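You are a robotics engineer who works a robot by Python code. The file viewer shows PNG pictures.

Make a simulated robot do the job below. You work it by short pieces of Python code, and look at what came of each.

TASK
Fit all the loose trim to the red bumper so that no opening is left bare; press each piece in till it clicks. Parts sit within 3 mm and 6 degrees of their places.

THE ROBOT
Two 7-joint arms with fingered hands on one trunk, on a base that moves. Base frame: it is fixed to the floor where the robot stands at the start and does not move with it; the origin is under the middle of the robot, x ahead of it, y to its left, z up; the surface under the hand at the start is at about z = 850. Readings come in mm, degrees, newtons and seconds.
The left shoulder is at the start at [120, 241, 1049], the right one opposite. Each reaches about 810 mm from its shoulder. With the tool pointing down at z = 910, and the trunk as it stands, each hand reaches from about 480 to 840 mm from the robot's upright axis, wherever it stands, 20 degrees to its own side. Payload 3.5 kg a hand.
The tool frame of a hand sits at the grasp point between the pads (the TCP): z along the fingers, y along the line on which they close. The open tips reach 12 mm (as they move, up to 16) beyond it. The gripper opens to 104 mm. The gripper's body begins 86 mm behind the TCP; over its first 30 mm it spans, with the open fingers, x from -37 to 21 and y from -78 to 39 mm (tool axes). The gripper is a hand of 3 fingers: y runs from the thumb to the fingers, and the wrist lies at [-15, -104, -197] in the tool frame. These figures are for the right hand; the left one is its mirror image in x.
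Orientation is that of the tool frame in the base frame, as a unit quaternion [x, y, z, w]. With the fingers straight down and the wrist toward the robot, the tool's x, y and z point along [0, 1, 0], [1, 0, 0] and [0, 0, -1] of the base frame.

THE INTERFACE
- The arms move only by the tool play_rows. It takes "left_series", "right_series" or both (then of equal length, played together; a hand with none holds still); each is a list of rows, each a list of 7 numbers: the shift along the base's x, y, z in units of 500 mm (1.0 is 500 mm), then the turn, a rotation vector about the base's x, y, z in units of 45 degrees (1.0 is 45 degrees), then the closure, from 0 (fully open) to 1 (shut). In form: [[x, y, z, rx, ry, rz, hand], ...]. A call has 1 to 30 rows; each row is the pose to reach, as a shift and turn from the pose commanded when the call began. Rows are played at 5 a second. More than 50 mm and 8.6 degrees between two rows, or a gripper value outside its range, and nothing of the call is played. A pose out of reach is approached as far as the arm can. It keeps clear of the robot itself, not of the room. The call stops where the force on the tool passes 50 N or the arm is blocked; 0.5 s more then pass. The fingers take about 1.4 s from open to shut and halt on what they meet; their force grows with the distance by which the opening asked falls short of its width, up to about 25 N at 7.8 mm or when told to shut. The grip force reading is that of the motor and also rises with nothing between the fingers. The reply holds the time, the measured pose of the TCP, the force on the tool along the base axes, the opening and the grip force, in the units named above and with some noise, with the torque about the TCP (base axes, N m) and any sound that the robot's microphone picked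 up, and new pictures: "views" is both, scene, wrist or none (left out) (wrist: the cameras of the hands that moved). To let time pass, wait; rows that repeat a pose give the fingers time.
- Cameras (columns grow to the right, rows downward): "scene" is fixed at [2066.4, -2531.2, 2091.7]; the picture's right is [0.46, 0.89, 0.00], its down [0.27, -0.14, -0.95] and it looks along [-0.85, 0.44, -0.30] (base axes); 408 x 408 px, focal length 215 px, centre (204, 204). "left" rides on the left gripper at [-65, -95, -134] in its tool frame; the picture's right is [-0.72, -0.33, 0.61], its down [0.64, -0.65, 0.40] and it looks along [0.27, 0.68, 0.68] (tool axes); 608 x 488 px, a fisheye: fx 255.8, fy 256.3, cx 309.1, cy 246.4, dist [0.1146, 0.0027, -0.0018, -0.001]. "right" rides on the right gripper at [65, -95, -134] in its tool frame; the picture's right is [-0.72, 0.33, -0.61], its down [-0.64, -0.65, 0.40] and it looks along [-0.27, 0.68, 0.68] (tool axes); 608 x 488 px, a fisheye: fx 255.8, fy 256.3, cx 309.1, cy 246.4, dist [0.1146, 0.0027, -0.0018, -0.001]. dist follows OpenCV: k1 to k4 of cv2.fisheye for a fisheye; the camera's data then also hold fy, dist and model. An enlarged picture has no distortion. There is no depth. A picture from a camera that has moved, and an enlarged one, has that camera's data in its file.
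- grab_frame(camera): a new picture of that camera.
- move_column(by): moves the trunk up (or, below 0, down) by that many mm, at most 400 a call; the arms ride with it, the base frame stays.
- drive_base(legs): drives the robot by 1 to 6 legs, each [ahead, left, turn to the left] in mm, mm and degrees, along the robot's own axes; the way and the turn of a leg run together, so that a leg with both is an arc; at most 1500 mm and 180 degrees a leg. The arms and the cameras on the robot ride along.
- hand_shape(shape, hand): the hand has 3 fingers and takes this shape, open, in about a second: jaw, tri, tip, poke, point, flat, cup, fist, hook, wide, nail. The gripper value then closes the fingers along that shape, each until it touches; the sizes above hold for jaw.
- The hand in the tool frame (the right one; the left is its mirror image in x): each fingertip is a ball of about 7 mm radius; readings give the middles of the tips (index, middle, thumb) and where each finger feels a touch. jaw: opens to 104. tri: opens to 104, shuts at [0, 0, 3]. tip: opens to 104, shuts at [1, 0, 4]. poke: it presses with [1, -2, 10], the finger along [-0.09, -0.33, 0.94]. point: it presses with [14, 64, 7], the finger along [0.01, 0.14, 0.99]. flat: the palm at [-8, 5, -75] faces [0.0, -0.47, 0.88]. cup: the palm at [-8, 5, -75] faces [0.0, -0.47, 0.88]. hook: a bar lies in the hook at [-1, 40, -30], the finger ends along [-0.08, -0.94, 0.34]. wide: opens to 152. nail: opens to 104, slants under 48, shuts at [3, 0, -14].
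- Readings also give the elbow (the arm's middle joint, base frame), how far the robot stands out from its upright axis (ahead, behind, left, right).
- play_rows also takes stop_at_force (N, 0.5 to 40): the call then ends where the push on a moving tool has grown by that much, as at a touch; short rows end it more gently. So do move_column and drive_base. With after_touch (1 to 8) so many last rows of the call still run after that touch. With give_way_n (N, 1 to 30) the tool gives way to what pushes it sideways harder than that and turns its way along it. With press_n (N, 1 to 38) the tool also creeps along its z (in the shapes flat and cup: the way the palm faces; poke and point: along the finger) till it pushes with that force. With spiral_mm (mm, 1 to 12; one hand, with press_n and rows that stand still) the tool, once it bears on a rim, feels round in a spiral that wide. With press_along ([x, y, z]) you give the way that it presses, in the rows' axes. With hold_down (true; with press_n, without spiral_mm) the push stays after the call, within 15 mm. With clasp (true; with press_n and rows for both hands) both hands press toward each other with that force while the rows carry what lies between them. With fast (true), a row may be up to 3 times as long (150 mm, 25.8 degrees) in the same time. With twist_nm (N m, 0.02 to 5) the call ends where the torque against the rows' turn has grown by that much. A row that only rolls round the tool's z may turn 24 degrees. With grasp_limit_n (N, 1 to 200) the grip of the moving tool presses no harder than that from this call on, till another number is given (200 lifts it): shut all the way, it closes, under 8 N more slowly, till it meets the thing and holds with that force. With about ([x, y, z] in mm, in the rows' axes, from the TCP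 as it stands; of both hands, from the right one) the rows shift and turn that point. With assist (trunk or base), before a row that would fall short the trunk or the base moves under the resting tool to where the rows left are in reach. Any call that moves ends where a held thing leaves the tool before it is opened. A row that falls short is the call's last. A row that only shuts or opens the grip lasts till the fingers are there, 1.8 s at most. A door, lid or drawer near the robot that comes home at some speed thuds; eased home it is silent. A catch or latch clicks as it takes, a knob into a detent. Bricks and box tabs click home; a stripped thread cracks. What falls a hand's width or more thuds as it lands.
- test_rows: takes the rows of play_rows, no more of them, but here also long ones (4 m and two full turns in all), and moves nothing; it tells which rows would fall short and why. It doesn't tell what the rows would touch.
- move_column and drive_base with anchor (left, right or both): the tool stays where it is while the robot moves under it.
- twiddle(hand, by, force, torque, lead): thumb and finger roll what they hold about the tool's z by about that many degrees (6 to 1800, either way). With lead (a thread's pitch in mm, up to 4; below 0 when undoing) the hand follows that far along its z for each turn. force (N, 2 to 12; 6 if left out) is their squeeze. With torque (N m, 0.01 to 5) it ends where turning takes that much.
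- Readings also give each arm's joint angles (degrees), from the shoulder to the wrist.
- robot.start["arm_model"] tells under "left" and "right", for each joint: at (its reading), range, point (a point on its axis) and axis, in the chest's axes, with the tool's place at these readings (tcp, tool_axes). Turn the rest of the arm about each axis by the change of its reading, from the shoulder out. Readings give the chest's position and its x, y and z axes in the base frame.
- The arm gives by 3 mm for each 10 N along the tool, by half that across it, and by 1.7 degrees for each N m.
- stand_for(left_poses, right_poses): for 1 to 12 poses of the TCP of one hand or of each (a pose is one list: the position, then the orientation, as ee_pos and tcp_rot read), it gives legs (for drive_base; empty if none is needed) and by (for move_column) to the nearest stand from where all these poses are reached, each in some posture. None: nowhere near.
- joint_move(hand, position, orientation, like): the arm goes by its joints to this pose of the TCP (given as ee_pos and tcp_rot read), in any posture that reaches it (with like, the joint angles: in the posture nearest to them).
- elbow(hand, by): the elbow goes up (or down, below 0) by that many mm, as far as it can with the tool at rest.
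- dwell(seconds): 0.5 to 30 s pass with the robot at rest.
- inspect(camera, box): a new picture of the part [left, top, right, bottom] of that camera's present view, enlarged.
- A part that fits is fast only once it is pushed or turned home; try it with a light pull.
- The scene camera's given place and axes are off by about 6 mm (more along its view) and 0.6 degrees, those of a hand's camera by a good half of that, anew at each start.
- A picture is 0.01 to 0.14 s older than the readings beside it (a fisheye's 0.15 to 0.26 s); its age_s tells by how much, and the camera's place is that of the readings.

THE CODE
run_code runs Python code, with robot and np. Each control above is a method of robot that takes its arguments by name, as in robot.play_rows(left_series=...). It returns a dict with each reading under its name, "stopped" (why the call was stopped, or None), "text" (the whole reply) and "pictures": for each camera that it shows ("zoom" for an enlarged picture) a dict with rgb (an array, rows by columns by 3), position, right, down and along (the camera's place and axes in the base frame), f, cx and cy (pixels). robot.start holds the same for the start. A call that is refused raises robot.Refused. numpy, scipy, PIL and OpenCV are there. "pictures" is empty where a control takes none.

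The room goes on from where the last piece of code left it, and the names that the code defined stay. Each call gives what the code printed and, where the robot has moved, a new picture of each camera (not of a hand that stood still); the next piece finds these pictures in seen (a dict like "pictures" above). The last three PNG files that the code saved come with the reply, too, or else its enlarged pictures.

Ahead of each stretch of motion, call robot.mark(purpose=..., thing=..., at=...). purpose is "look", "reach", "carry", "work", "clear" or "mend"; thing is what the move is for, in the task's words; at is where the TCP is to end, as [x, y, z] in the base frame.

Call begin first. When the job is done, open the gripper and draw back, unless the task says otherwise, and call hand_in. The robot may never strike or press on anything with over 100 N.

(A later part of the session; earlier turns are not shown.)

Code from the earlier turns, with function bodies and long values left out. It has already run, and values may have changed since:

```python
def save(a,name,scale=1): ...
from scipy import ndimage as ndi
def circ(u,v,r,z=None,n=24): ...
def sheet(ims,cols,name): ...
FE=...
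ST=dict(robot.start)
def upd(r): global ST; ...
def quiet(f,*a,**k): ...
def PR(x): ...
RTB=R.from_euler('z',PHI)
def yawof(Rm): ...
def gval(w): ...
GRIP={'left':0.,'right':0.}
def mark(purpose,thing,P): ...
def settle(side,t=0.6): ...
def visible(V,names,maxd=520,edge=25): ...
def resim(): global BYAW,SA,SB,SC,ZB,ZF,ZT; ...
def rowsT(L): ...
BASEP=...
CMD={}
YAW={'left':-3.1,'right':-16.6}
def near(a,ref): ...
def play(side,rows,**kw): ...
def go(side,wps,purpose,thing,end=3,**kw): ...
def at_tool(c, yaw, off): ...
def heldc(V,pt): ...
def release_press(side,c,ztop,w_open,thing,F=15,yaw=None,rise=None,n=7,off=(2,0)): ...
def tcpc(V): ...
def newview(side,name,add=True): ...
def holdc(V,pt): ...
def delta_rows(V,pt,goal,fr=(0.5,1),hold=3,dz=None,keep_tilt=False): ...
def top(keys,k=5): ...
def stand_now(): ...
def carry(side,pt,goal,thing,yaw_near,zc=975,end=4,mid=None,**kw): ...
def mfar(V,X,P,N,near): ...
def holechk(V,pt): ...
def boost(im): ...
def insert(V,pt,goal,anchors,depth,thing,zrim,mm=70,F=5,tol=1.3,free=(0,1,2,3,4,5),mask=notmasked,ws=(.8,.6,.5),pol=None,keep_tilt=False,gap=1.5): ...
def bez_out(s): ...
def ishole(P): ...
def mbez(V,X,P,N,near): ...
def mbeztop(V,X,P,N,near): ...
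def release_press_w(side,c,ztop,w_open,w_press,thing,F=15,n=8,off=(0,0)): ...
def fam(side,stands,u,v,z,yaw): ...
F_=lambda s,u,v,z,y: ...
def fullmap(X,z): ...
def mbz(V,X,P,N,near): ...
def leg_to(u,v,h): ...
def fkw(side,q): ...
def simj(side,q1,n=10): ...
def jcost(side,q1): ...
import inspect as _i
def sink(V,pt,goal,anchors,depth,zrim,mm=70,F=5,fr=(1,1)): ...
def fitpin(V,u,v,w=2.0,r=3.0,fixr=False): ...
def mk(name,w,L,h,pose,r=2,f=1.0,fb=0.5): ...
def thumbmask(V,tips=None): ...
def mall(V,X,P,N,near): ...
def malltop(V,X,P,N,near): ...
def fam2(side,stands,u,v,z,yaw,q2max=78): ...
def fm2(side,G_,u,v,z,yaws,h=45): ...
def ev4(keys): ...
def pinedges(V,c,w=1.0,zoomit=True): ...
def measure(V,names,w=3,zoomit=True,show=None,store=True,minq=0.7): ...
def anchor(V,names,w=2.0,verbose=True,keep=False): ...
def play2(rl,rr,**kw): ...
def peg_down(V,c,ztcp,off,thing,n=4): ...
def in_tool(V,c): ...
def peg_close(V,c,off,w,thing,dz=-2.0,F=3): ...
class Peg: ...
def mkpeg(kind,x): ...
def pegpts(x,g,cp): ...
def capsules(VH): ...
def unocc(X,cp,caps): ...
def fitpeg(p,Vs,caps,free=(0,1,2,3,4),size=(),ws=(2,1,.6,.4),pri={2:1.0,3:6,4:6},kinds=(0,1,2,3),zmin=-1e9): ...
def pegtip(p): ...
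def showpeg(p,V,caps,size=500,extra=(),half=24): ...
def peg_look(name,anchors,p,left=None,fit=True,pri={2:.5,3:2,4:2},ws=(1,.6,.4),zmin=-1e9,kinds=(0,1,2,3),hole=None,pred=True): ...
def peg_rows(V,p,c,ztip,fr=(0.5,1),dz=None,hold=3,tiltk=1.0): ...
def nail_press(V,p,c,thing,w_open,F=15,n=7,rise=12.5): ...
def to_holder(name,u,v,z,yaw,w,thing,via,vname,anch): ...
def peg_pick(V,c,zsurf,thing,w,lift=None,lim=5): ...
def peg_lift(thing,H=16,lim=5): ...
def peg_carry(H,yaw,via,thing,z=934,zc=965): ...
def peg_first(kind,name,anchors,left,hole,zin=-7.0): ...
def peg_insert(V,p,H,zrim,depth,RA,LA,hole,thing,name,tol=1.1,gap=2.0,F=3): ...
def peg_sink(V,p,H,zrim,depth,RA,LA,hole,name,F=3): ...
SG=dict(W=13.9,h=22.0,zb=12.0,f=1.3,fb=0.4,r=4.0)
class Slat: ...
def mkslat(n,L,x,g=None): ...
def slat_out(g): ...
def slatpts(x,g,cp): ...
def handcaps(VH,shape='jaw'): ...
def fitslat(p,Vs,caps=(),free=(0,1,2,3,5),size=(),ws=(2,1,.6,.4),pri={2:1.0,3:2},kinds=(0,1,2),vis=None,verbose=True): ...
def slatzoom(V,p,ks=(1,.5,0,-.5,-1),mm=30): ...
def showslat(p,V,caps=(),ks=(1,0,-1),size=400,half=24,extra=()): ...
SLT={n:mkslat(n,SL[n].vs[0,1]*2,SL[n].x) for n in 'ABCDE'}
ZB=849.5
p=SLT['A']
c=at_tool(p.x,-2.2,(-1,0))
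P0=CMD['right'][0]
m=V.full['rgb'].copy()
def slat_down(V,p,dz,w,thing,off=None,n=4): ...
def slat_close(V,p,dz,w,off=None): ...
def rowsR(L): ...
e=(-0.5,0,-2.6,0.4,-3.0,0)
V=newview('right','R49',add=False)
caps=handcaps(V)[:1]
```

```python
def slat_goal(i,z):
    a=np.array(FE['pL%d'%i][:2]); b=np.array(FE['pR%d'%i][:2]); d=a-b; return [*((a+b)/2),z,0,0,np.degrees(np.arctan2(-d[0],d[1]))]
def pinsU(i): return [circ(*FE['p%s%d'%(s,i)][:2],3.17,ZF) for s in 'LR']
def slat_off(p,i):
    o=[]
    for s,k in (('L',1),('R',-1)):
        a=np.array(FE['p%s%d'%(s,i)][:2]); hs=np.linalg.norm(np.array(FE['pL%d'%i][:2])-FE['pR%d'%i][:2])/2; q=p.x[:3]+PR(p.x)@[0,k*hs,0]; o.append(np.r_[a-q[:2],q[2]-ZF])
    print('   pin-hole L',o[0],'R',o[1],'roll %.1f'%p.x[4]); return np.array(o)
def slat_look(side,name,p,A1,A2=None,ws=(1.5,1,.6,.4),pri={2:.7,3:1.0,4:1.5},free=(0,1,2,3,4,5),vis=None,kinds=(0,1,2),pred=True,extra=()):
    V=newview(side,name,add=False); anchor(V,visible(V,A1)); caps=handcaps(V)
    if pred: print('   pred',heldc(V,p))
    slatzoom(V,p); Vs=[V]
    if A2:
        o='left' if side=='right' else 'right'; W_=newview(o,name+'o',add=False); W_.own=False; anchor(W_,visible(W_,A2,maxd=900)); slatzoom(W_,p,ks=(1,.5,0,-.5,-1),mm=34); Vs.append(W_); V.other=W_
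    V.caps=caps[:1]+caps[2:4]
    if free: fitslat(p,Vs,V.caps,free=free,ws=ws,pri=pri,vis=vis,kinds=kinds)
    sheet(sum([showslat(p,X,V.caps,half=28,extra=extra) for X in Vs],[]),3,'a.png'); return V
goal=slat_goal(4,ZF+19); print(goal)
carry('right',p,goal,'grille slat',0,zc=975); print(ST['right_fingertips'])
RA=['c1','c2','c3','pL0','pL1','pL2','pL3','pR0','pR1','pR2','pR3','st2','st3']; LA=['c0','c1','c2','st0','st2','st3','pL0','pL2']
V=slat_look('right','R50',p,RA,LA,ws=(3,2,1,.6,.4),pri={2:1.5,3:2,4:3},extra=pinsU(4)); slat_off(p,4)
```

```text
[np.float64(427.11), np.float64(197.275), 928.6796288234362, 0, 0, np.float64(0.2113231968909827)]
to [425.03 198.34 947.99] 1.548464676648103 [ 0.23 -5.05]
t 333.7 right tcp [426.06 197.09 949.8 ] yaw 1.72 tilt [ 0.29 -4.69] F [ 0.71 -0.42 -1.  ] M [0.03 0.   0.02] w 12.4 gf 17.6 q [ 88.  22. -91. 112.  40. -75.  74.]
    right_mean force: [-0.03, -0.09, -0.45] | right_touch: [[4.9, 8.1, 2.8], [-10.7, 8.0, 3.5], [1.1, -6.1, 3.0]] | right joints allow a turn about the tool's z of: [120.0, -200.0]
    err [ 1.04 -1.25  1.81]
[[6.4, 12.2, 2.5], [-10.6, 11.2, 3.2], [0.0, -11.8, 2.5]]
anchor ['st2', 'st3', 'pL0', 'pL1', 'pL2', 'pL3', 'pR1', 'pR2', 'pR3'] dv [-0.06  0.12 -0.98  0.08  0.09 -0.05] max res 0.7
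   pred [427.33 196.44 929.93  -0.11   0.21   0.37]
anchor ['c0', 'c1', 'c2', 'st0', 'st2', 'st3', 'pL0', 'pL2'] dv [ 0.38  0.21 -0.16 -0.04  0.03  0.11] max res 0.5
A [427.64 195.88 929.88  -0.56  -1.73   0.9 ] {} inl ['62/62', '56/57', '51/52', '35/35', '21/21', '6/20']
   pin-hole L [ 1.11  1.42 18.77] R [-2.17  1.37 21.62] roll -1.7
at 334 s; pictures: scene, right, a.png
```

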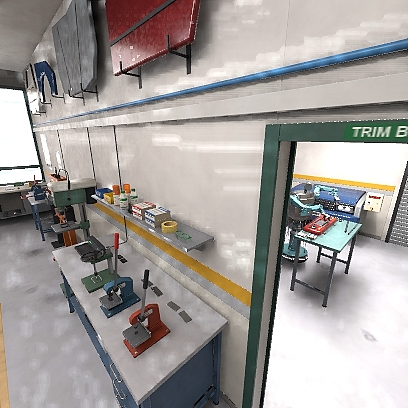

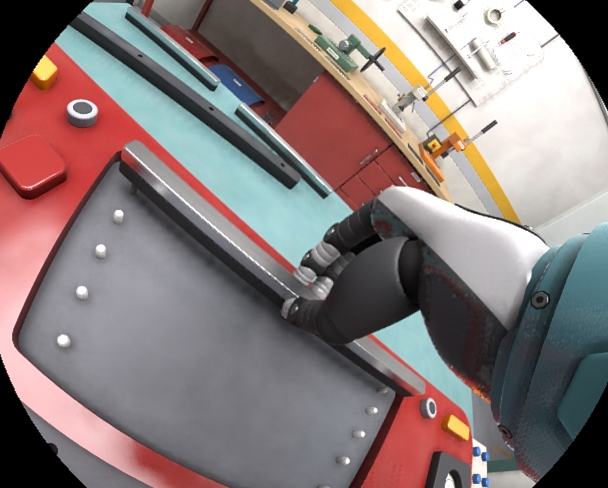

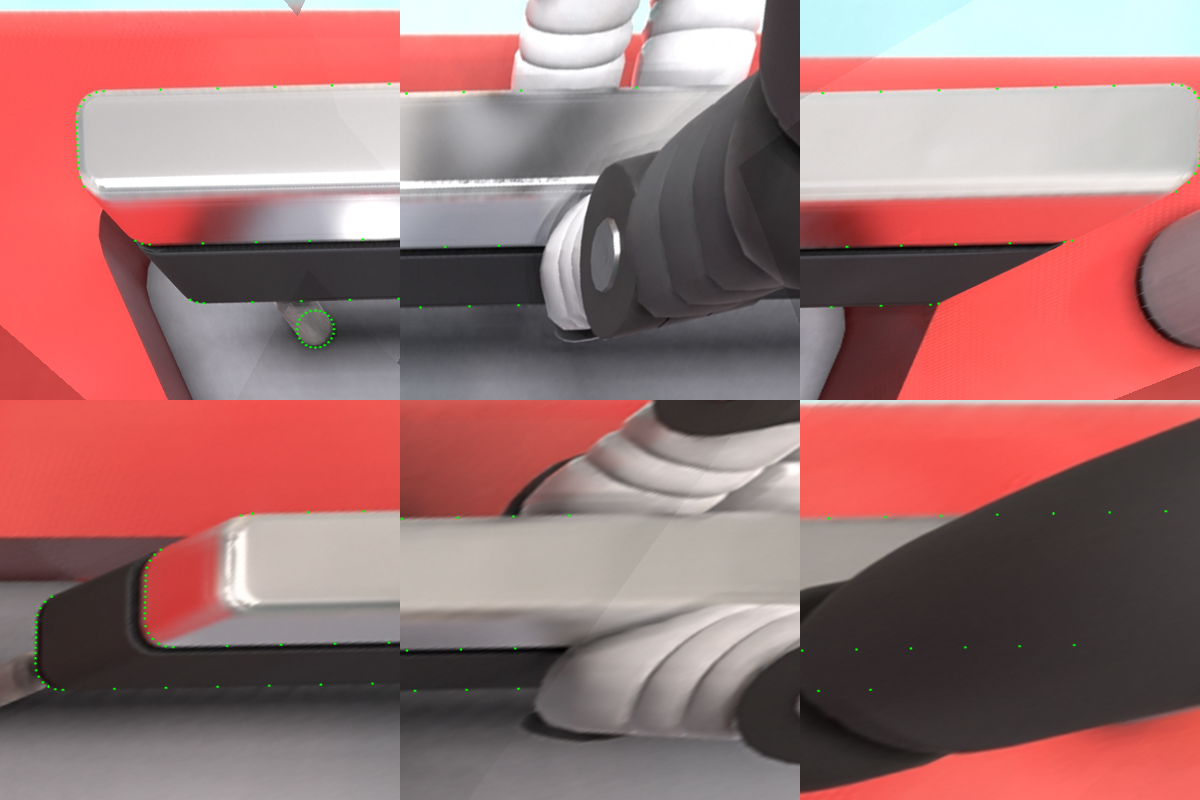

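```python
mark('carry','grille slat',(425,198,935)); holdc(V,p); goal=slat_goal(4,ZF+13.5)
play('right',delta_rows(V,p,goal,hold=4))
V=slat_look('right','R51',p,RA,LA,extra=pinsU(4)); o=slat_off(p,4)
```

```text
in hand [-1.76  0.63 19.5 ] yaw -0.81
   delta [ 0.07  1.22 -6.62] [ 0.57  1.72 -0.69]
t 335.1 right tcp [424.69 198.44 943.5 ] yaw 0.90 tilt [ 1.21 -3.11] F [ 0.23 -0.28  0.1 ] M [-0.01 -0.01  0.02] w 12.3 gf 16.8 q [ 87.  21. -91. 111.  41. -74.  74.]
    right_mean force: [0.13, 0.01, -0.35] | right_touch: [[6.4, 8.2, 3.3], [-10.8, 8.6, 3.3], [0.1, -5.8, 2.1]] | right joints allow a turn about the tool's z of: [130.0, -190.0]
    err [-0.4  -1.13  2.13]
anchor ['st2', 'st3', 'pL0', 'pL1', 'pL2', 'pL3', 'pR1', 'pR2', 'pR3'] dv [-1.    0.92 -0.64  0.1   0.09 -0.03] max res 0.8
   pred [426.31 198.24 923.55   0.32  -0.01   0.09]
anchor ['c0', 'c1', 'c2', 'st0', 'st2', 'st3', 'pL0', 'pL2'] dv [ 0.35  0.27 -0.12 -0.04  0.04  0.11] max res 0.5
A [424.09 198.17 923.55   0.16   7.2    0.69] {} inl ['62/62', '33/53', '51/53', '34/35', '5/17', '6/19']
   pin-hole L [ 4.13 -0.89 14.48] R [ 1.92 -0.91 13.27] roll 7.2
at 335 s; pictures: scene, right, a.png
```

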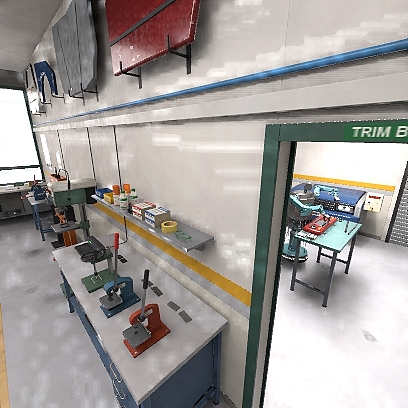

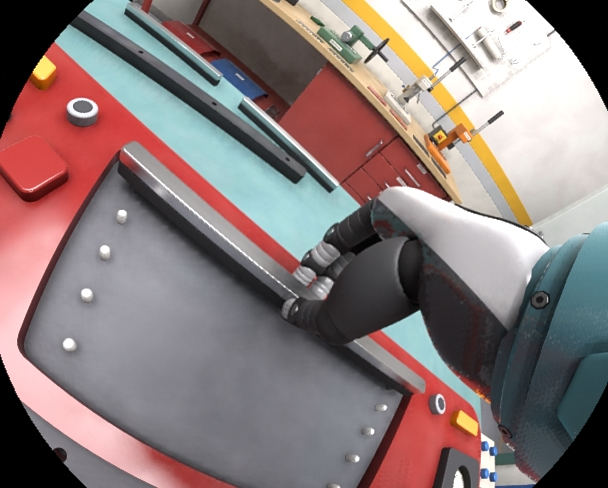

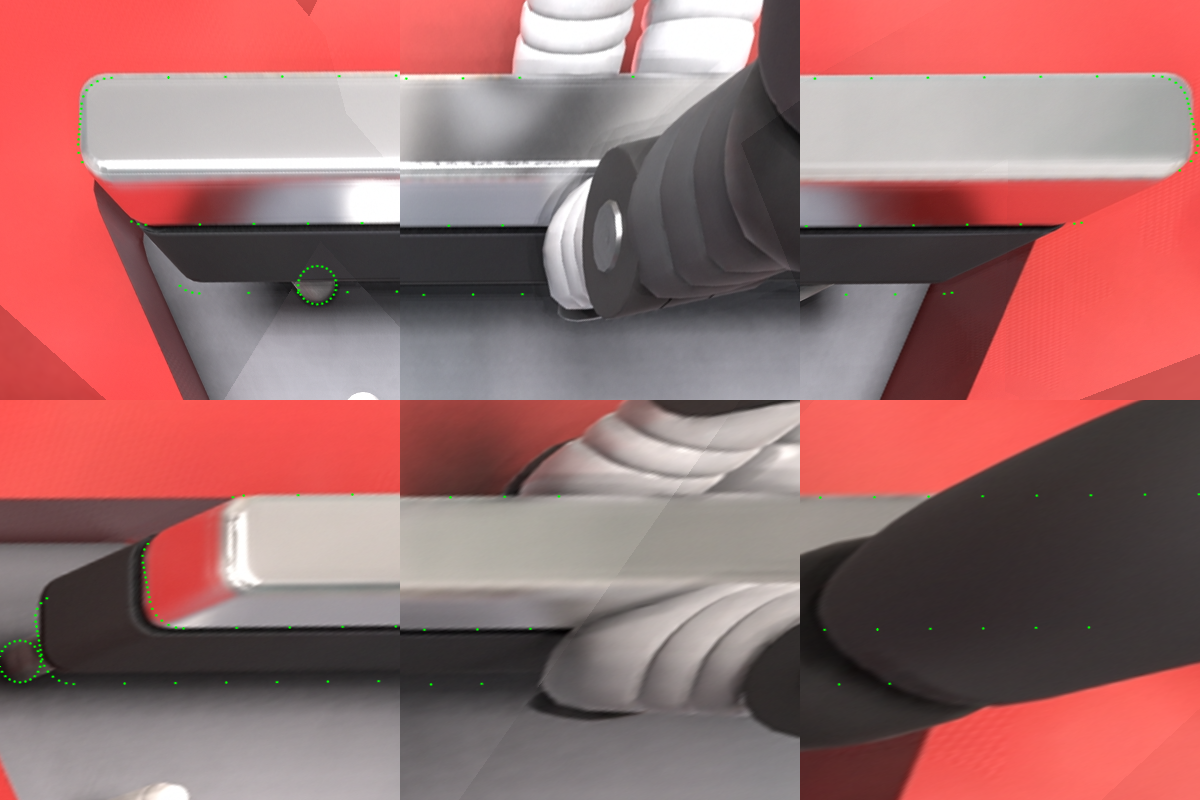

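```python
def edges2(V,pts,nrm,z,w,pol=None,sig=0.18):
    t=np.arange(-w-2,w+2.01,0.05); tan=np.stack([-nrm[:,1],nrm[:,0]],-1); acc=0
    Q=pts[:,None]+nrm[:,None]*t[None,:,None]; Q=np.dstack([Q,np.broadcast_to(np.asarray(z,float).reshape(-1,1),Q.shape[:2])])
    st=np.where(np.abs(nrm).max(1)>.97,.7,.25)[:,None,None]
    for o in (-1,0,1):
        Q2=Q.copy(); Q2[...,:2]+=o*st*tan[:,None]; acc=acc+V.sample(Q2).astype(np.float32)/3
    g=(ndi.gaussian_filter1d(acc,sig/0.05,axis=1,order=1)-0.9*ndi.gaussian_filter1d(acc,0.8/0.05,axis=1,order=1))/0.05
    m=np.linalg.norm(g,axis=2) if pol is None else g@np.asarray(pol,float)
    m[:,np.abs(t)>w]=-1e9; i=m.argmax(1); mm=m[np.arange(len(i)),i]; mm[np.abs(t[i])>w-0.06]=0
    return pts+nrm*t[i][:,None],mm
src=_i.getsource(fitslat).replace("edges(V,X[i,:2],n[i],X[i,2],w if k or g['zb']==0 else min(w,.6),pol=pol,single=False,sig=.2)","edges2(V,X[i,:2],n[i],X[i,2],w if k or g['zb']==0 else min(w,.6),pol=pol)").replace("ok&=m>8","ok&=m>6")
FITSRC=src; exec(src)
print(heldc(V,p)); fitslat(p,[V,V.other],V.caps,free=(0,1,2,3,4,5),ws=(1.5,1,.6,.4),pri={2:.7,3:1,4:.7}); o=slat_off(p,4)
sheet(sum([showslat(p,X,V.caps,half=28,extra=pinsU(4)) for X in (V,V.other)],[]),3,'a.png')
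```

```text
[426.31 198.24 923.55   0.32  -0.01   0.09]
A [425.79 198.09 923.5    0.26   1.47   0.67] {} inl ['61/61', '28/32', '52/52', '31/31', '15/16', '4/7']
   pin-hole L [ 2.43 -0.81 14.49] R [ 0.21 -0.83 13.16] roll 1.5
at 335 s; pictures: a.png
```

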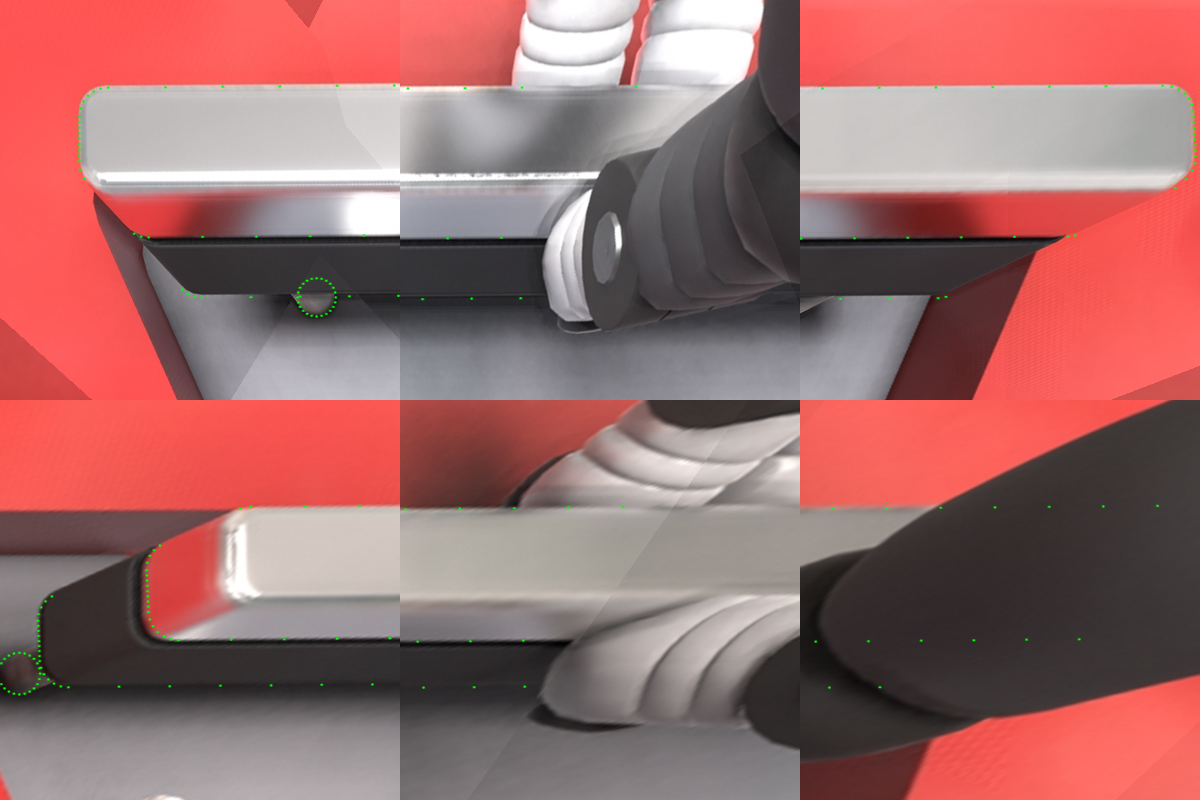

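```python
fitslat(p,[V,V.other],V.caps,free=(0,1,2,3,4,5),ws=(1.0,.6,.4),pri={2:.7,3:1,4:3}); o=slat_off(p,4)
holdc(V,p); goal=slat_goal(4,ZF+12.5)
play('right',delta_rows(V,p,goal,fr=(1,),hold=4))
V=slat_look('right','R52',p,RA,LA,extra=pinsU(4),pri={2:.7,3:1,4:1.5}); o=slat_off(p,4)
```

```text
A [425.74 198.1  923.5    0.26   1.71   0.69] {} inl ['61/61', '28/37', '52/52', '32/33', '14/15', '4/7']
   pin-hole L [ 2.5  -0.81 14.5 ] R [ 0.23 -0.83 13.14] roll 1.7
in hand [-1.87  0.05 19.52] yaw -0.18
   delta [ 0.8  -0.72 -1.37] [-0.27 -1.71 -0.47]
t 336.2 right tcp [424.61 198.88 942.2 ] yaw 0.42 tilt [ 0.71 -4.76] F [-0.49  0.46 -0.5 ] M [0.03 0.   0.01] w 13.0 gf 19.3 q [ 87.  22. -93. 112.  39. -74.  77.]
    right_mean force: [0.16, -0.06, -0.48] | right_touch: [[5.8, 7.6, 2.4], [-10.7, 8.2, 3.2], [-0.6, -7.0, 1.7]] | right joints allow a turn about the tool's z of: [120.0, -200.0]
    err [-1.28  0.03  2.2 ]
anchor ['st2', 'st3', 'pL0', 'pL1', 'pL2', 'pL3', 'pR1', 'pR2', 'pR3'] dv [ 0.03  0.97 -0.57  0.06  0.15 -0.02] max res 0.7
   pred [426.81 197.48 922.2   -0.08  -0.06   0.17]
anchor ['c0', 'c1', 'c2', 'st0', 'st2', 'st3', 'pL0', 'pL2'] dv [ 0.43  0.2  -0.01 -0.04  0.04  0.1 ] max res 0.5
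A [425.72 197.91 922.69   0.01   1.5    0.18] {} inl ['22/22', '9/13', '7/10', '11/11', '4/4', '4/5']
   pin-hole L [ 1.33 -0.63 13.05] R [ 1.46 -0.63 12.97] roll 1.5
at 336 s; pictures: scene, a.png
```

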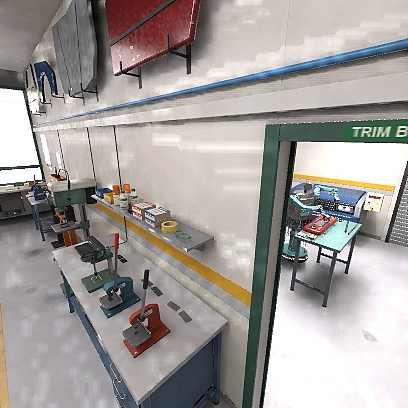

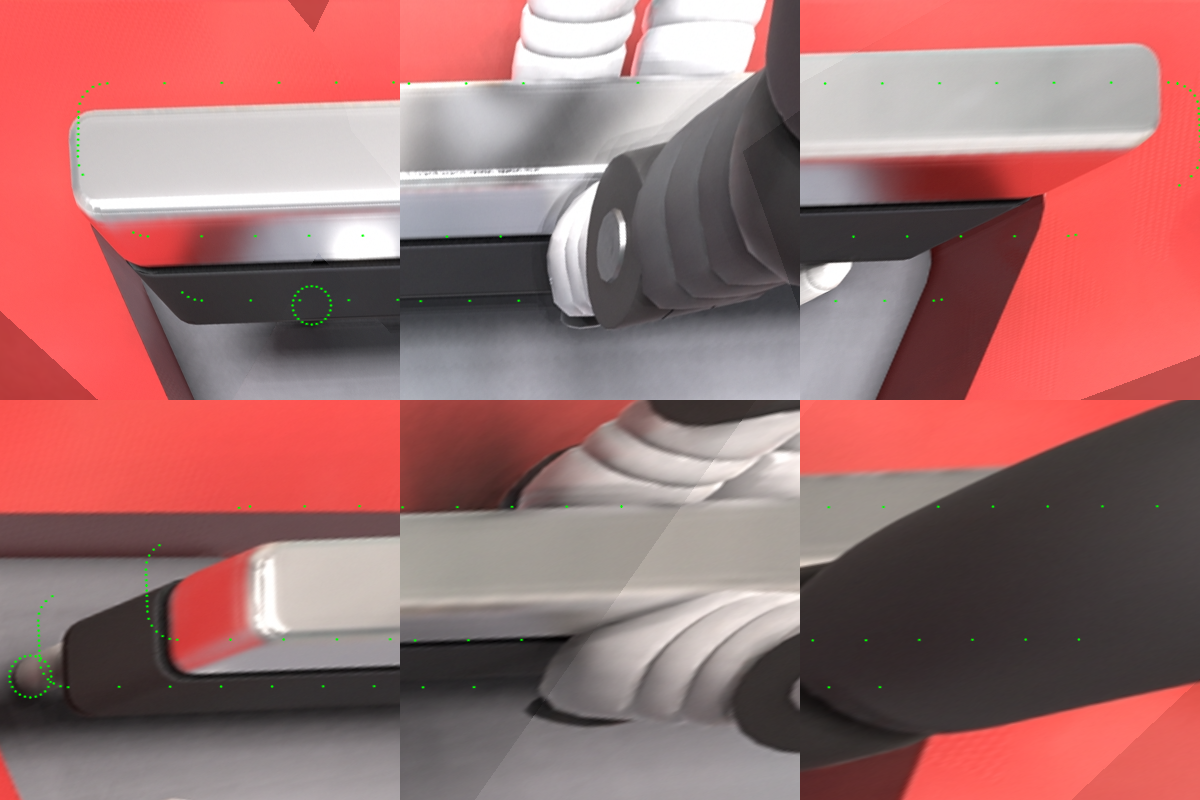

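```python
def wide_fit(p,Vs,caps,dy=(-3,-2,-1,0,1,2,3),dt=(-1.5,0,1.5)):
    x0=p.x.copy(); best=None
    for a in dy:
        for b in dt:
            x=x0+[0,0,0,b,0,a]; sc=0
            for V in Vs[:1]:
                X,ok,kd,n,End=slatpts(x,p.g,V.pos()); ok&=mall(V,X,0,0,0)&(kd==2 if p.g['zb']>0 else kd<2)&(End==0); E,m=edges2(V,X[ok,:2],n[ok],X[ok,2],1.2,pol=[-.58]*3 if p.g['zb']>0 else None); sc+=np.minimum(m,60).sum()
            if best is None or sc>best[0]: best=(sc,x)
    p.x=best[1]; fitslat(p,Vs,caps,free=(0,1,2,3,5),ws=(4,3,2),pri={2:1},verbose=False,kinds=(0,2) if p.g['zb']>0 else (0,1))
    return fitslat(p,Vs,caps,free=(0,1,2,3,4,5),ws=(1.5,1,.6,.4),pri={2:.7,4:1.5})
heldc(V,p); wide_fit(p,[V,V.other],V.caps); slat_off(p,4); holdc(V,p)
for k in range(3):
    settle('right',0.6); print(ST['right_fingertips'])
    V=slat_look('right','R53',p,RA,LA,free=None); wide_fit(p,[V,V.other],V.caps); slat_off(p,4); holdc(V,p)
sheet(sum([showslat(p,X,V.caps,half=28,extra=pinsU(4)) for X in (V,V.other)],[]),3,'a.png')
```

```text
A [426.74 197.7  922.33   1.06   1.4    2.9 ] {} inl ['60/60', '32/46', '48/53', '29/29', '13/14', '3/6']
   pin-hole L [ 6.81 -0.23 15.36] R [-6.07 -0.63  9.93] roll 1.4
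in hand [-1.64 -0.   19.4 ] yaw 2.52
t 336.8 right tcp [424.68 198.76 942.3 ] yaw 0.42 tilt [ 0.71 -4.76] F [ 0.7 -0.1 -0.6] M [0.01 0.01 0.01] w 13.0 gf 19.5 q [ 87.  22. -93. 112.  39. -74.  77.]
    right_mean force: [-0.08, 0.33, -0.64] | right_touch: [[5.6, 8.3, 2.7], [-11.5, 7.2, 3.0], [0.1, -5.3, 1.5]]
[[6.0, 12.0, 2.7], [-11.3, 13.0, 2.2], [0.0, -11.8, 2.5]]
anchor ['st2', 'st3', 'pL0', 'pL1', 'pL2', 'pL3', 'pR1', 'pR2', 'pR3'] dv [ 0.12  0.97 -0.57  0.08  0.15 -0.02] max res 0.8
   pred [426.81 197.66 922.51   1.06   1.38   2.9 ]
anchor ['c0', 'c1', 'c2', 'st0', 'st2', 'st3', 'pL0', 'pL2'] dv [ 0.36  0.25 -0.12 -0.04  0.03  0.11] max res 0.5
A [426.76 197.65 922.52   1.12   1.66   2.73] {} inl ['64/64', '35/41', '47/54', '30/30', '14/14', '4/7']
   pin-hole L [ 6.37 -0.19 15.74] R [-5.68 -0.55  9.94] roll 1.7
in hand [-1.65 -0.04 19.39] yaw 2.34
t 337.4 right tcp [424.71 198.85 942.2 ] yaw 0.42 tilt [ 0.71 -4.76] F [0.59 0.24 0.  ] M [ 0.   -0.03  0.01] w 12.9 gf 19.1 q [ 87.  22. -93. 112.  39. -74.  77.]
    right_mean force: [0.0, -0.15, -0.28] | right_touch: [[5.7, 8.4, 3.2], [-10.8, 7.2, 2.8], [0.0, -6.7, 2.4]]
[[6.0, 12.0, 2.7], [-11.3, 13.0, 2.2], [0.0, -11.8, 2.5]]
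anchor ['st2', 'st3', 'pL0', 'pL1', 'pL2', 'pL3', 'pR1', 'pR2', 'pR3'] dv [ 0.11  0.95 -0.57  0.08  0.15 -0.01] max res 0.7
   pred [426.76 197.66 922.52   1.12   1.66   2.72]
anchor ['c0', 'c1', 'c2', 'st0', 'st2', 'st3', 'pL0', 'pL2'] dv [ 0.36  0.26 -0.12 -0.04  0.04  0.11] max res 0.5
A [426.79 197.64 922.49   1.12   1.71   2.72] {} inl ['64/64', '34/40', '46/54', '29/29', '14/14', '4/7']
   pin-hole L [ 6.34 -0.18 15.72] R [-5.69 -0.55  9.91] roll 1.7
in hand [-1.66 -0.01 19.43] yaw 2.34
t 338.0 right tcp [424.71 198.85 942.2 ] yaw 0.42 tilt [ 0.71 -4.76] F [-0.16  0.15 -1.5 ] M [ 0.02  0.   -0.04] w 12.5 gf 18.6 q [ 87.  22. -93. 112.  39. -74.  77.]
    right_mean force: [-0.01, -0.03, -0.19] | right_touch: [[4.8, 7.7, 3.2], [-10.5, 8.9, 3.5], [0.5, -6.6, 1.8]]
[[6.0, 12.0, 2.7], [-11.3, 13.0, 2.2], [0.0, -11.8, 2.5]]
anchor ['st2', 'st3', 'pL0', 'pL1', 'pL2', 'pL3', 'pR1', 'pR2', 'pR3'] dv [ 0.08  0.96 -0.59  0.08  0.15 -0.02] max res 0.7
   pred [426.77 197.71 922.47   1.13   1.71   2.73]
anchor ['c0', 'c1', 'c2', 'st0', 'st2', 'st3', 'pL0', 'pL2'] dv [ 0.36  0.26 -0.12 -0.04  0.04  0.11] max res 0.5
A [426.85 197.72 922.16   0.75   1.55   1.36] {} inl ['62/62', '28/42', '51/52', '22/22', '13/14', '5/7']
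   pin-hole L [ 3.01 -0.4  14.38] R [-2.48 -0.5  10.58] roll 1.6
in hand [-1.64  0.05 19.76] yaw 0.97
at 338 s; pictures: scene, a.png
```

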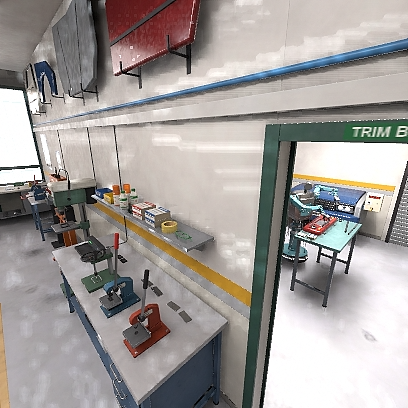

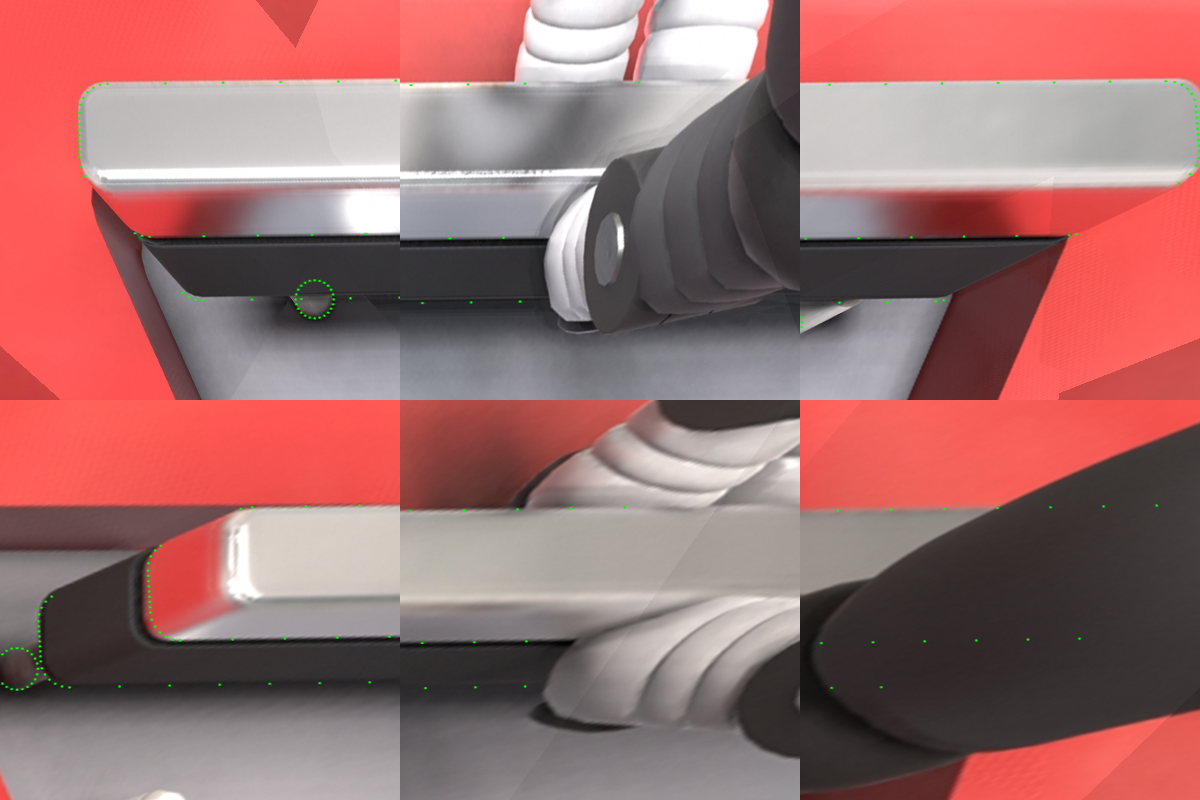

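```python
def slat_pose(i,zL,zR,roll=0):
    g=np.array(slat_goal(i,ZF+(zL+zR)/2)); span=np.linalg.norm(np.array(FE['pL%d'%i][:2])-FE['pR%d'%i][:2]); g[3]=np.degrees((zL-zR)/span); g[4]=roll; return g
def seq_rows(V,p,goals,hold=3):
    holdc(V,p); rows=[]
    for g in goals: rows+=quiet(delta_rows,V,p,g,fr=(1,),hold=0) or delta_rows(V,p,g,fr=(1,),hold=0)
    return rows+[rows[-1]]*hold
def seq_rows(V,p,goals,hold=3):
    holdc(V,p); rows=[]
    for g in goals: rows+=delta_rows(V,p,g,fr=(1,),hold=0)
    return rows+[rows[-1]]*hold
r=play('right',seq_rows(V,p,[slat_pose(4,14.4,11.2,1),slat_pose(4,14.2,10.5,1),slat_pose(4,13,6.5,1)]))
V=slat_look('right','R54',p,RA,LA,free=None); wide_fit(p,[V,V.other],V.caps); slat_off(p,4); holdc(V,p)
sheet(sum([showslat(p,X,V.caps,half=28,extra=pinsU(4)) for X in (V,V.other)],[]),3,'a.png')
```

```text
in hand [-1.64  0.05 19.76] yaw 0.97
   delta [ 0.11 -0.37  0.3 ] [-0.11 -0.54 -1.15]
   delta [ 0.11 -0.41 -0.14] [-0.01 -0.53 -1.15]
   delta [ 0.11 -0.61 -2.73] [ 0.57 -0.53 -1.16]
t 339.7 right tcp [424.24 196.91 940.3 ] yaw -0.57 tilt [ 1.01 -5.23] F [ 0.2   0.67 -0.2 ] M [-0.02  0.03 -0.01] w 12.6 gf 20.3 q [ 87.  22. -93. 112.  38. -75.  78.]
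    right_mean force: [0.01, 0.36, -0.55] | right_touch: [[5.6, 8.4, 2.9], [-10.9, 7.9, 2.7], [1.0, -5.3, 2.4]] | right joints allow a turn about the tool's z of: [120.0, -210.0]
    err [-1.77 -1.33  3.03]
anchor ['st2', 'st3', 'pL0', 'pL1', 'pL2', 'pL3', 'pR1', 'pR2', 'pR3'] dv [-0.38  1.23 -0.62  0.03  0.13 -0.05] max res 0.8
   pred [426.42 195.81 920.04   1.16   1.15   0.34]
anchor ['c0', 'c1', 'c2', 'st0', 'st2', 'st3', 'pL0', 'pL2'] dv [ 0.37  0.28 -0.14 -0.04  0.03  0.11] max res 0.5
A [426.4  196.27 920.44   0.81   0.3   -0.23] {} inl ['61/61', '24/27', '51/52', '18/18', '13/14', '5/7']
   pin-hole L [-0.36  1.02 12.72] R [1.77 0.99 8.81] roll 0.3
in hand [-1.17  0.08 19.37] yaw 0.42
at 340 s; pictures: scene, a.png
```

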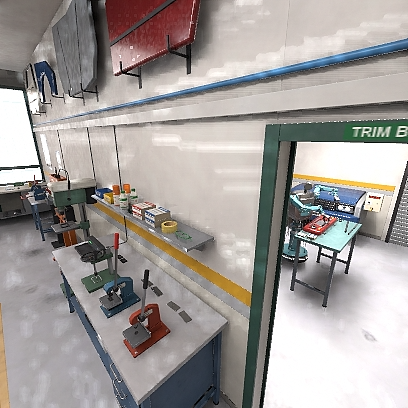

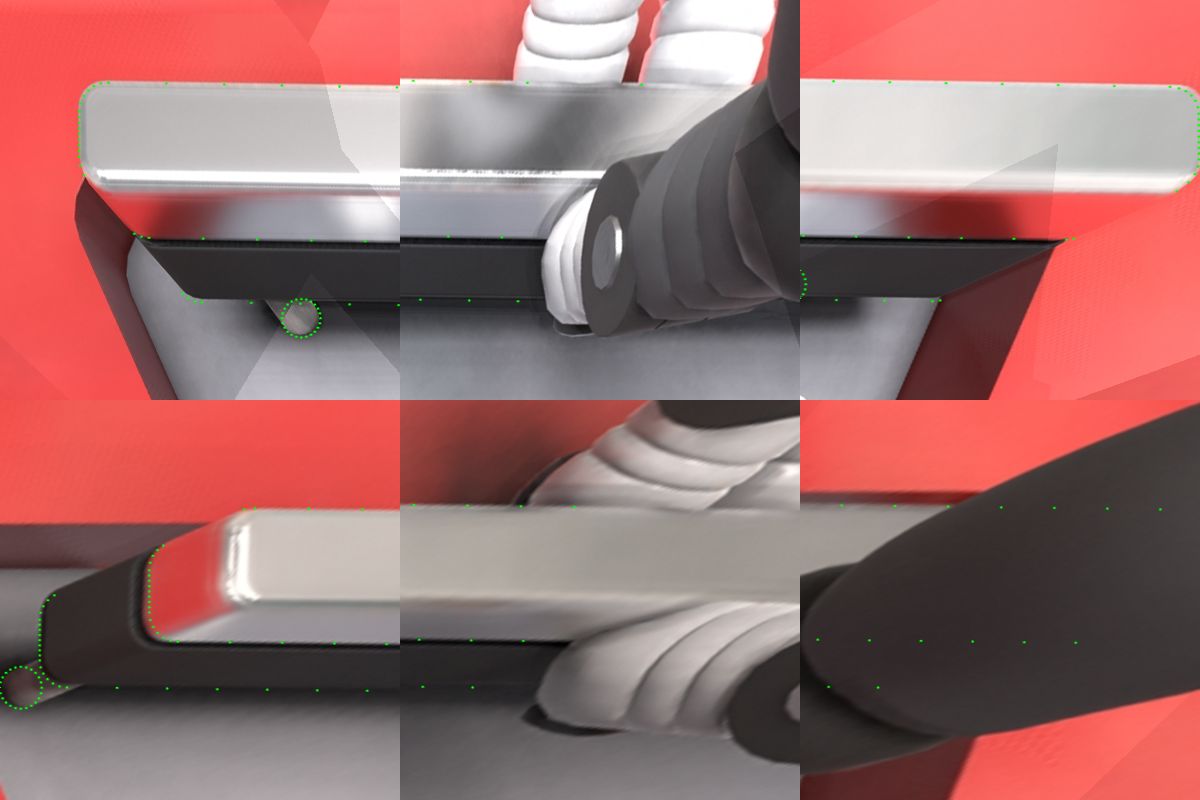

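```python
r=play('right',seq_rows(V,p,[slat_pose(4,12.5,8.5,.3),slat_pose(4,11,7.5,.3),slat_pose(4,8.5,6.5,.3),slat_pose(4,6,5,.3),slat_pose(4,3.5,3.5,.3)]),stop_at_force=4)
V=slat_look('right','R55',p,RA,LA,free=None); wide_fit(p,[V,V.other],V.caps); slat_off(p,4); holdc(V,p)
sheet(sum([showslat(p,X,V.caps,half=28,extra=pinsU(4)) for X in (V,V.other)],[]),3,'a.png')
```

```text
in hand [-1.17  0.08 19.37] yaw 0.42
   delta [ 0.7   0.99 -0.26] [ 0.02 -0.    0.44]
   delta [ 0.7   1.02 -1.51] [-0.08 -0.    0.44]
   delta [ 0.7   1.13 -3.27] [-0.39 -0.    0.44]
   delta [ 0.7   1.2  -5.27] [-0.6  -0.    0.44]
   delta [ 0.7   1.27 -7.28] [-0.81 -0.    0.44]
t 341.4 right tcp [423.74 198.41 933.5 ] yaw -0.32 tilt [ 0.61 -5.25] F [-1.45 -0.3  -0.9 ] M [0.01 0.06 0.03] w 12.5 gf 18.0 q [ 86.  21. -93. 112.  36. -74.  78.]
    right_mean force: [-1.05, -0.52, -0.33] | right_touch: [[6.1, 8.1, 3.4], [-11.2, 8.3, 3.5], [1.6, -6.0, 2.0]] | right joints allow a turn about the tool's z of: [120.0, -200.0]
    err [-2.96 -1.1   3.5 ]
anchor ['st2', 'st3', 'pL0', 'pL1', 'pL2', 'pL3', 'pR1', 'pR2', 'pR3'] dv [ 0.13  0.39 -0.5  -0.02  0.21  0.06] max res 0.6
   pred [427.32 198.11 913.14   0.24   0.14   0.09]
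anchor ['c0', 'c1', 'c2', 'st0', 'st2', 'st3', 'pL0', 'pL2'] dv [ 0.33  0.26 -0.03 -0.04  0.04  0.11] max res 0.5
A [428.26 194.69 911.85   1.95  -0.8    1.89] {} inl ['33/33', '18/26', '39/43', '7/7', '2/3', '7/10']
   pin-hole L [2.95 2.73 6.81] R [-5.24  2.43 -2.47] roll -0.8
in hand [-4.58  0.94 20.74] yaw 2.20
at 341 s; pictures: scene, right, a.png
```

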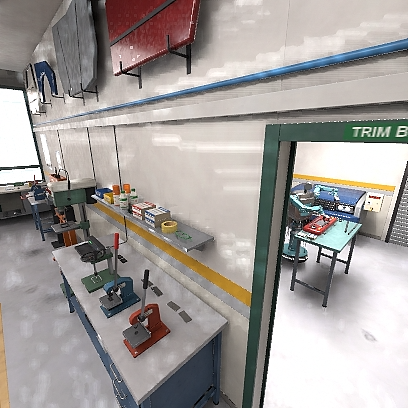

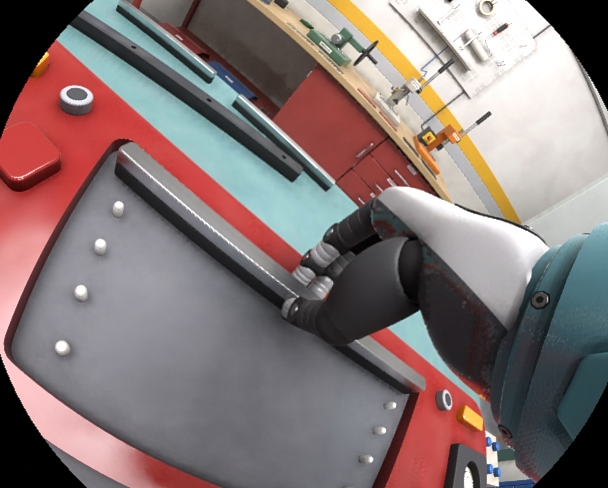

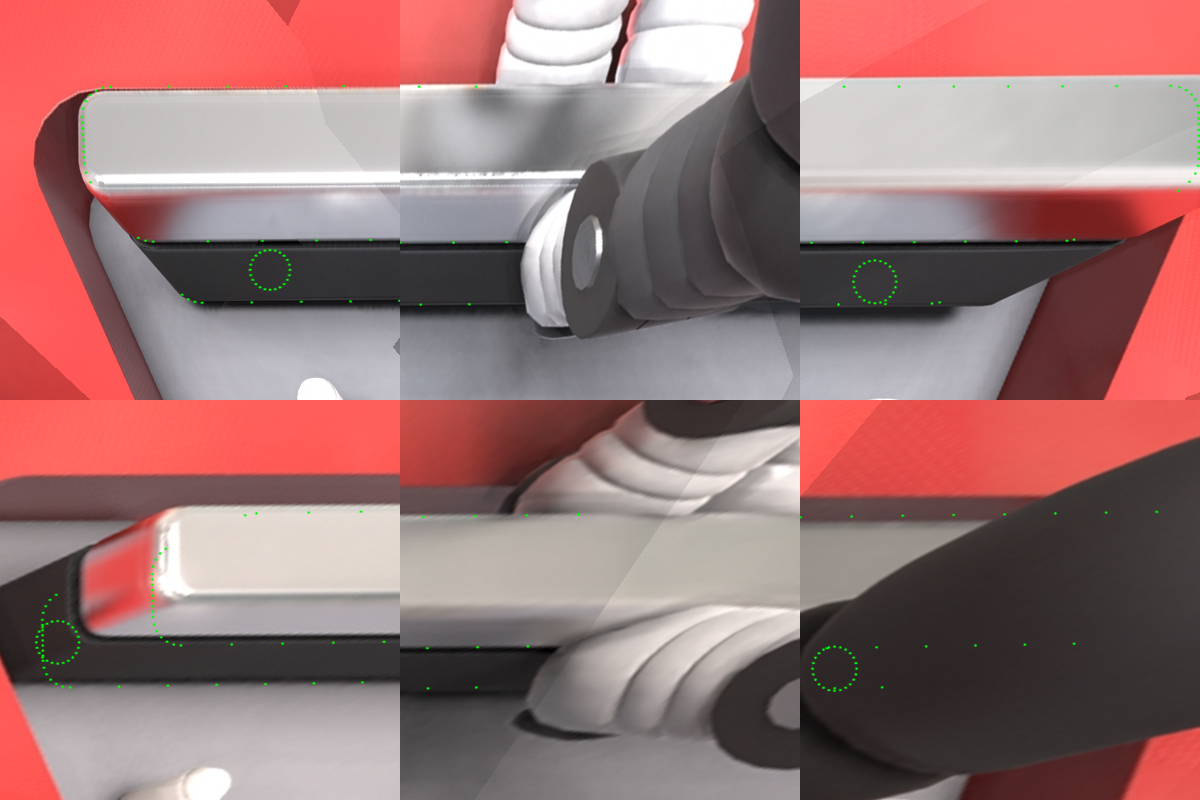

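```python
def best_fit(p,Vs,caps,starts,vis=None):
    res=[]; x0=p.x.copy()
    for d in starts:
        p.x=x0+d; quiet(fitslat,p,Vs,caps,free=(0,1,2,3,5),ws=(2.5,1.5,1),pri={2:1},vis=vis); sc=0
        for V in Vs:
            X,ok,kd,n,End=slatpts(p.x,p.g,V.pos()); ok&=mall(V,X,0,0,0)&unocc(X,V.pos(),caps)
            if vis: ok&=vis(V,X,kd)
            E,m=edges2(V,X[ok,:2],n[ok],X[ok,2],.6); sc+=(m>8).sum()
        res.append((sc,p.x.copy()))
    res.sort(key=lambda a:-a[0]); print('   scores',[a[0] for a in res]); p.x=res[0][1]
    return fitslat(p,Vs,caps,free=(0,1,2,3,4,5),ws=(1,.6,.4),pri={2:.7,4:1.5},vis=vis)
p.x=np.array([427.32,198.11,913.14,0.24,0.14,0.09]); best_fit(p,[V,V.other],V.caps,[np.zeros(6),np.array([0,0,0,.6,0,0]),np.array([0,0,0,-.6,0,0])]); slat_off(p,4); holdc(V,p)
sheet(sum([showslat(p,X,V.caps,half=28,extra=pinsU(4)) for X in (V,V.other)],[]),3,'a.png')
```

```text
scores [np.int64(221), np.int64(220), np.int64(143)]
A [427.79 197.86 912.99  -0.45  -1.91   0.14] {} inl ['61/61', '25/29', '53/54', '34/34', '1/3', '15/18']
   pin-hole L [-0.87 -0.59  2.21] R [-0.48 -0.59  4.41] roll -1.9
in hand [-1.4   0.56 19.59] yaw 0.44
at 341 s; pictures: a.png
```

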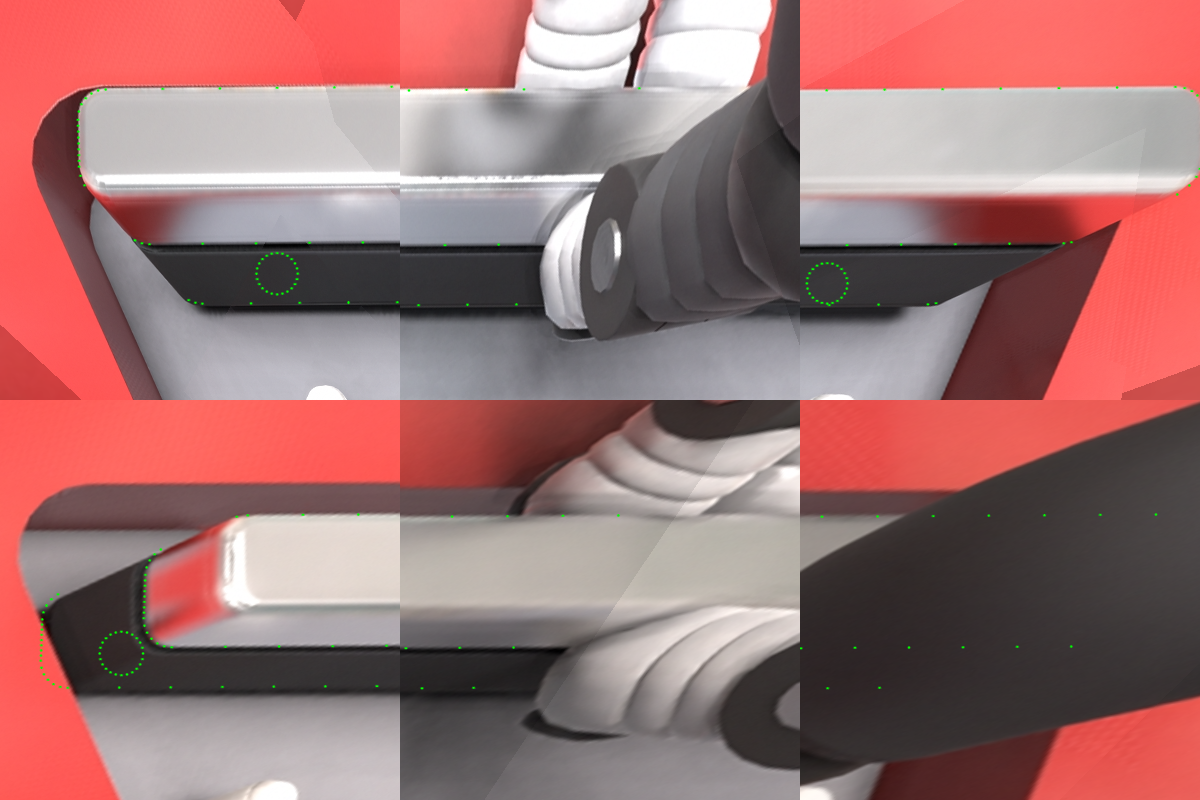

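```python
g=slat_goal(4,ZF)
r=release_press('right',g[:2],935,22,'grille slat',F=25,n=9,off=(2.5,6.5),yaw=0.2); print(ST['right_fingertips'])
p.x=np.array(g); V=slat_look('right','R56',p,RA,LA,free=None,pred=False); best_fit(p,[V,V.other],V.caps,[np.zeros(6),np.array([0,0,1.5,.6,0,0]),np.array([0,0,1.5,-.6,0,0])]); slat_off(p,4)
sheet(sum([showslat(p,X,V.caps,half=28) for X in (V,V.other)],[]),3,'a.png')
```

```text
t 345.3 right tcp [419.49 198.84 953.4 ] yaw 0.23 tilt [0.28 0.21] F [ 0.08 -0.44 -0.7 ] M [ 0.01 -0.   -0.01] w 0.0 gf 24.8 q [ 89.  20. -90. 110.  47. -77.  73.]
    right joints allow a turn about the tool's z of: [140.0, -160.0]
    err [-1.11 -0.91  3.9 ]
t 347.2 right tcp [422.75 199.96 943.1 ] yaw 0.23 tilt [ 0.3  -0.78] F [-0.96 -3.57 24.9 ] M [ 0.05 -0.05  0.01] w 0.0 gf 25.6 q [ 87.  20. -91. 109.  44. -76.  74.]
    right_mean force: [-0.37, -1.99, 16.13] | right joints allow a turn about the tool's z of: [140.0, -150.0] | heard: snap
    err [ 2.14  0.21 -6.4 ]
[[6.7, 0.8, 2.9], [-8.2, -0.2, 2.4], [0.1, -4.2, 1.8]]
anchor ['st2', 'st3', 'pL0', 'pL1', 'pL2', 'pL3', 'pR1', 'pR2', 'pR3'] dv [-0.1   0.26 -2.31  0.08  0.09 -0.01] max res 0.6
anchor ['c0', 'c1', 'c2', 'st0', 'st2', 'st3', 'pL0', 'pL2'] dv [-0.05  0.77 -0.73 -0.04  0.08 -0.01] max res 0.4
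   scores [np.int64(240), np.int64(240), np.int64(233)]
A [426.91 197.66 909.42  -0.1    0.08   0.14] {} inl ['51/51', '73/73', '55/55', '34/34', '4/5', '12/19']
   pin-hole L [ 0.04 -0.39 -0.49] R [ 0.36 -0.38 -0.02] roll 0.1
at 347 s; pictures: scene, right, a.png
```

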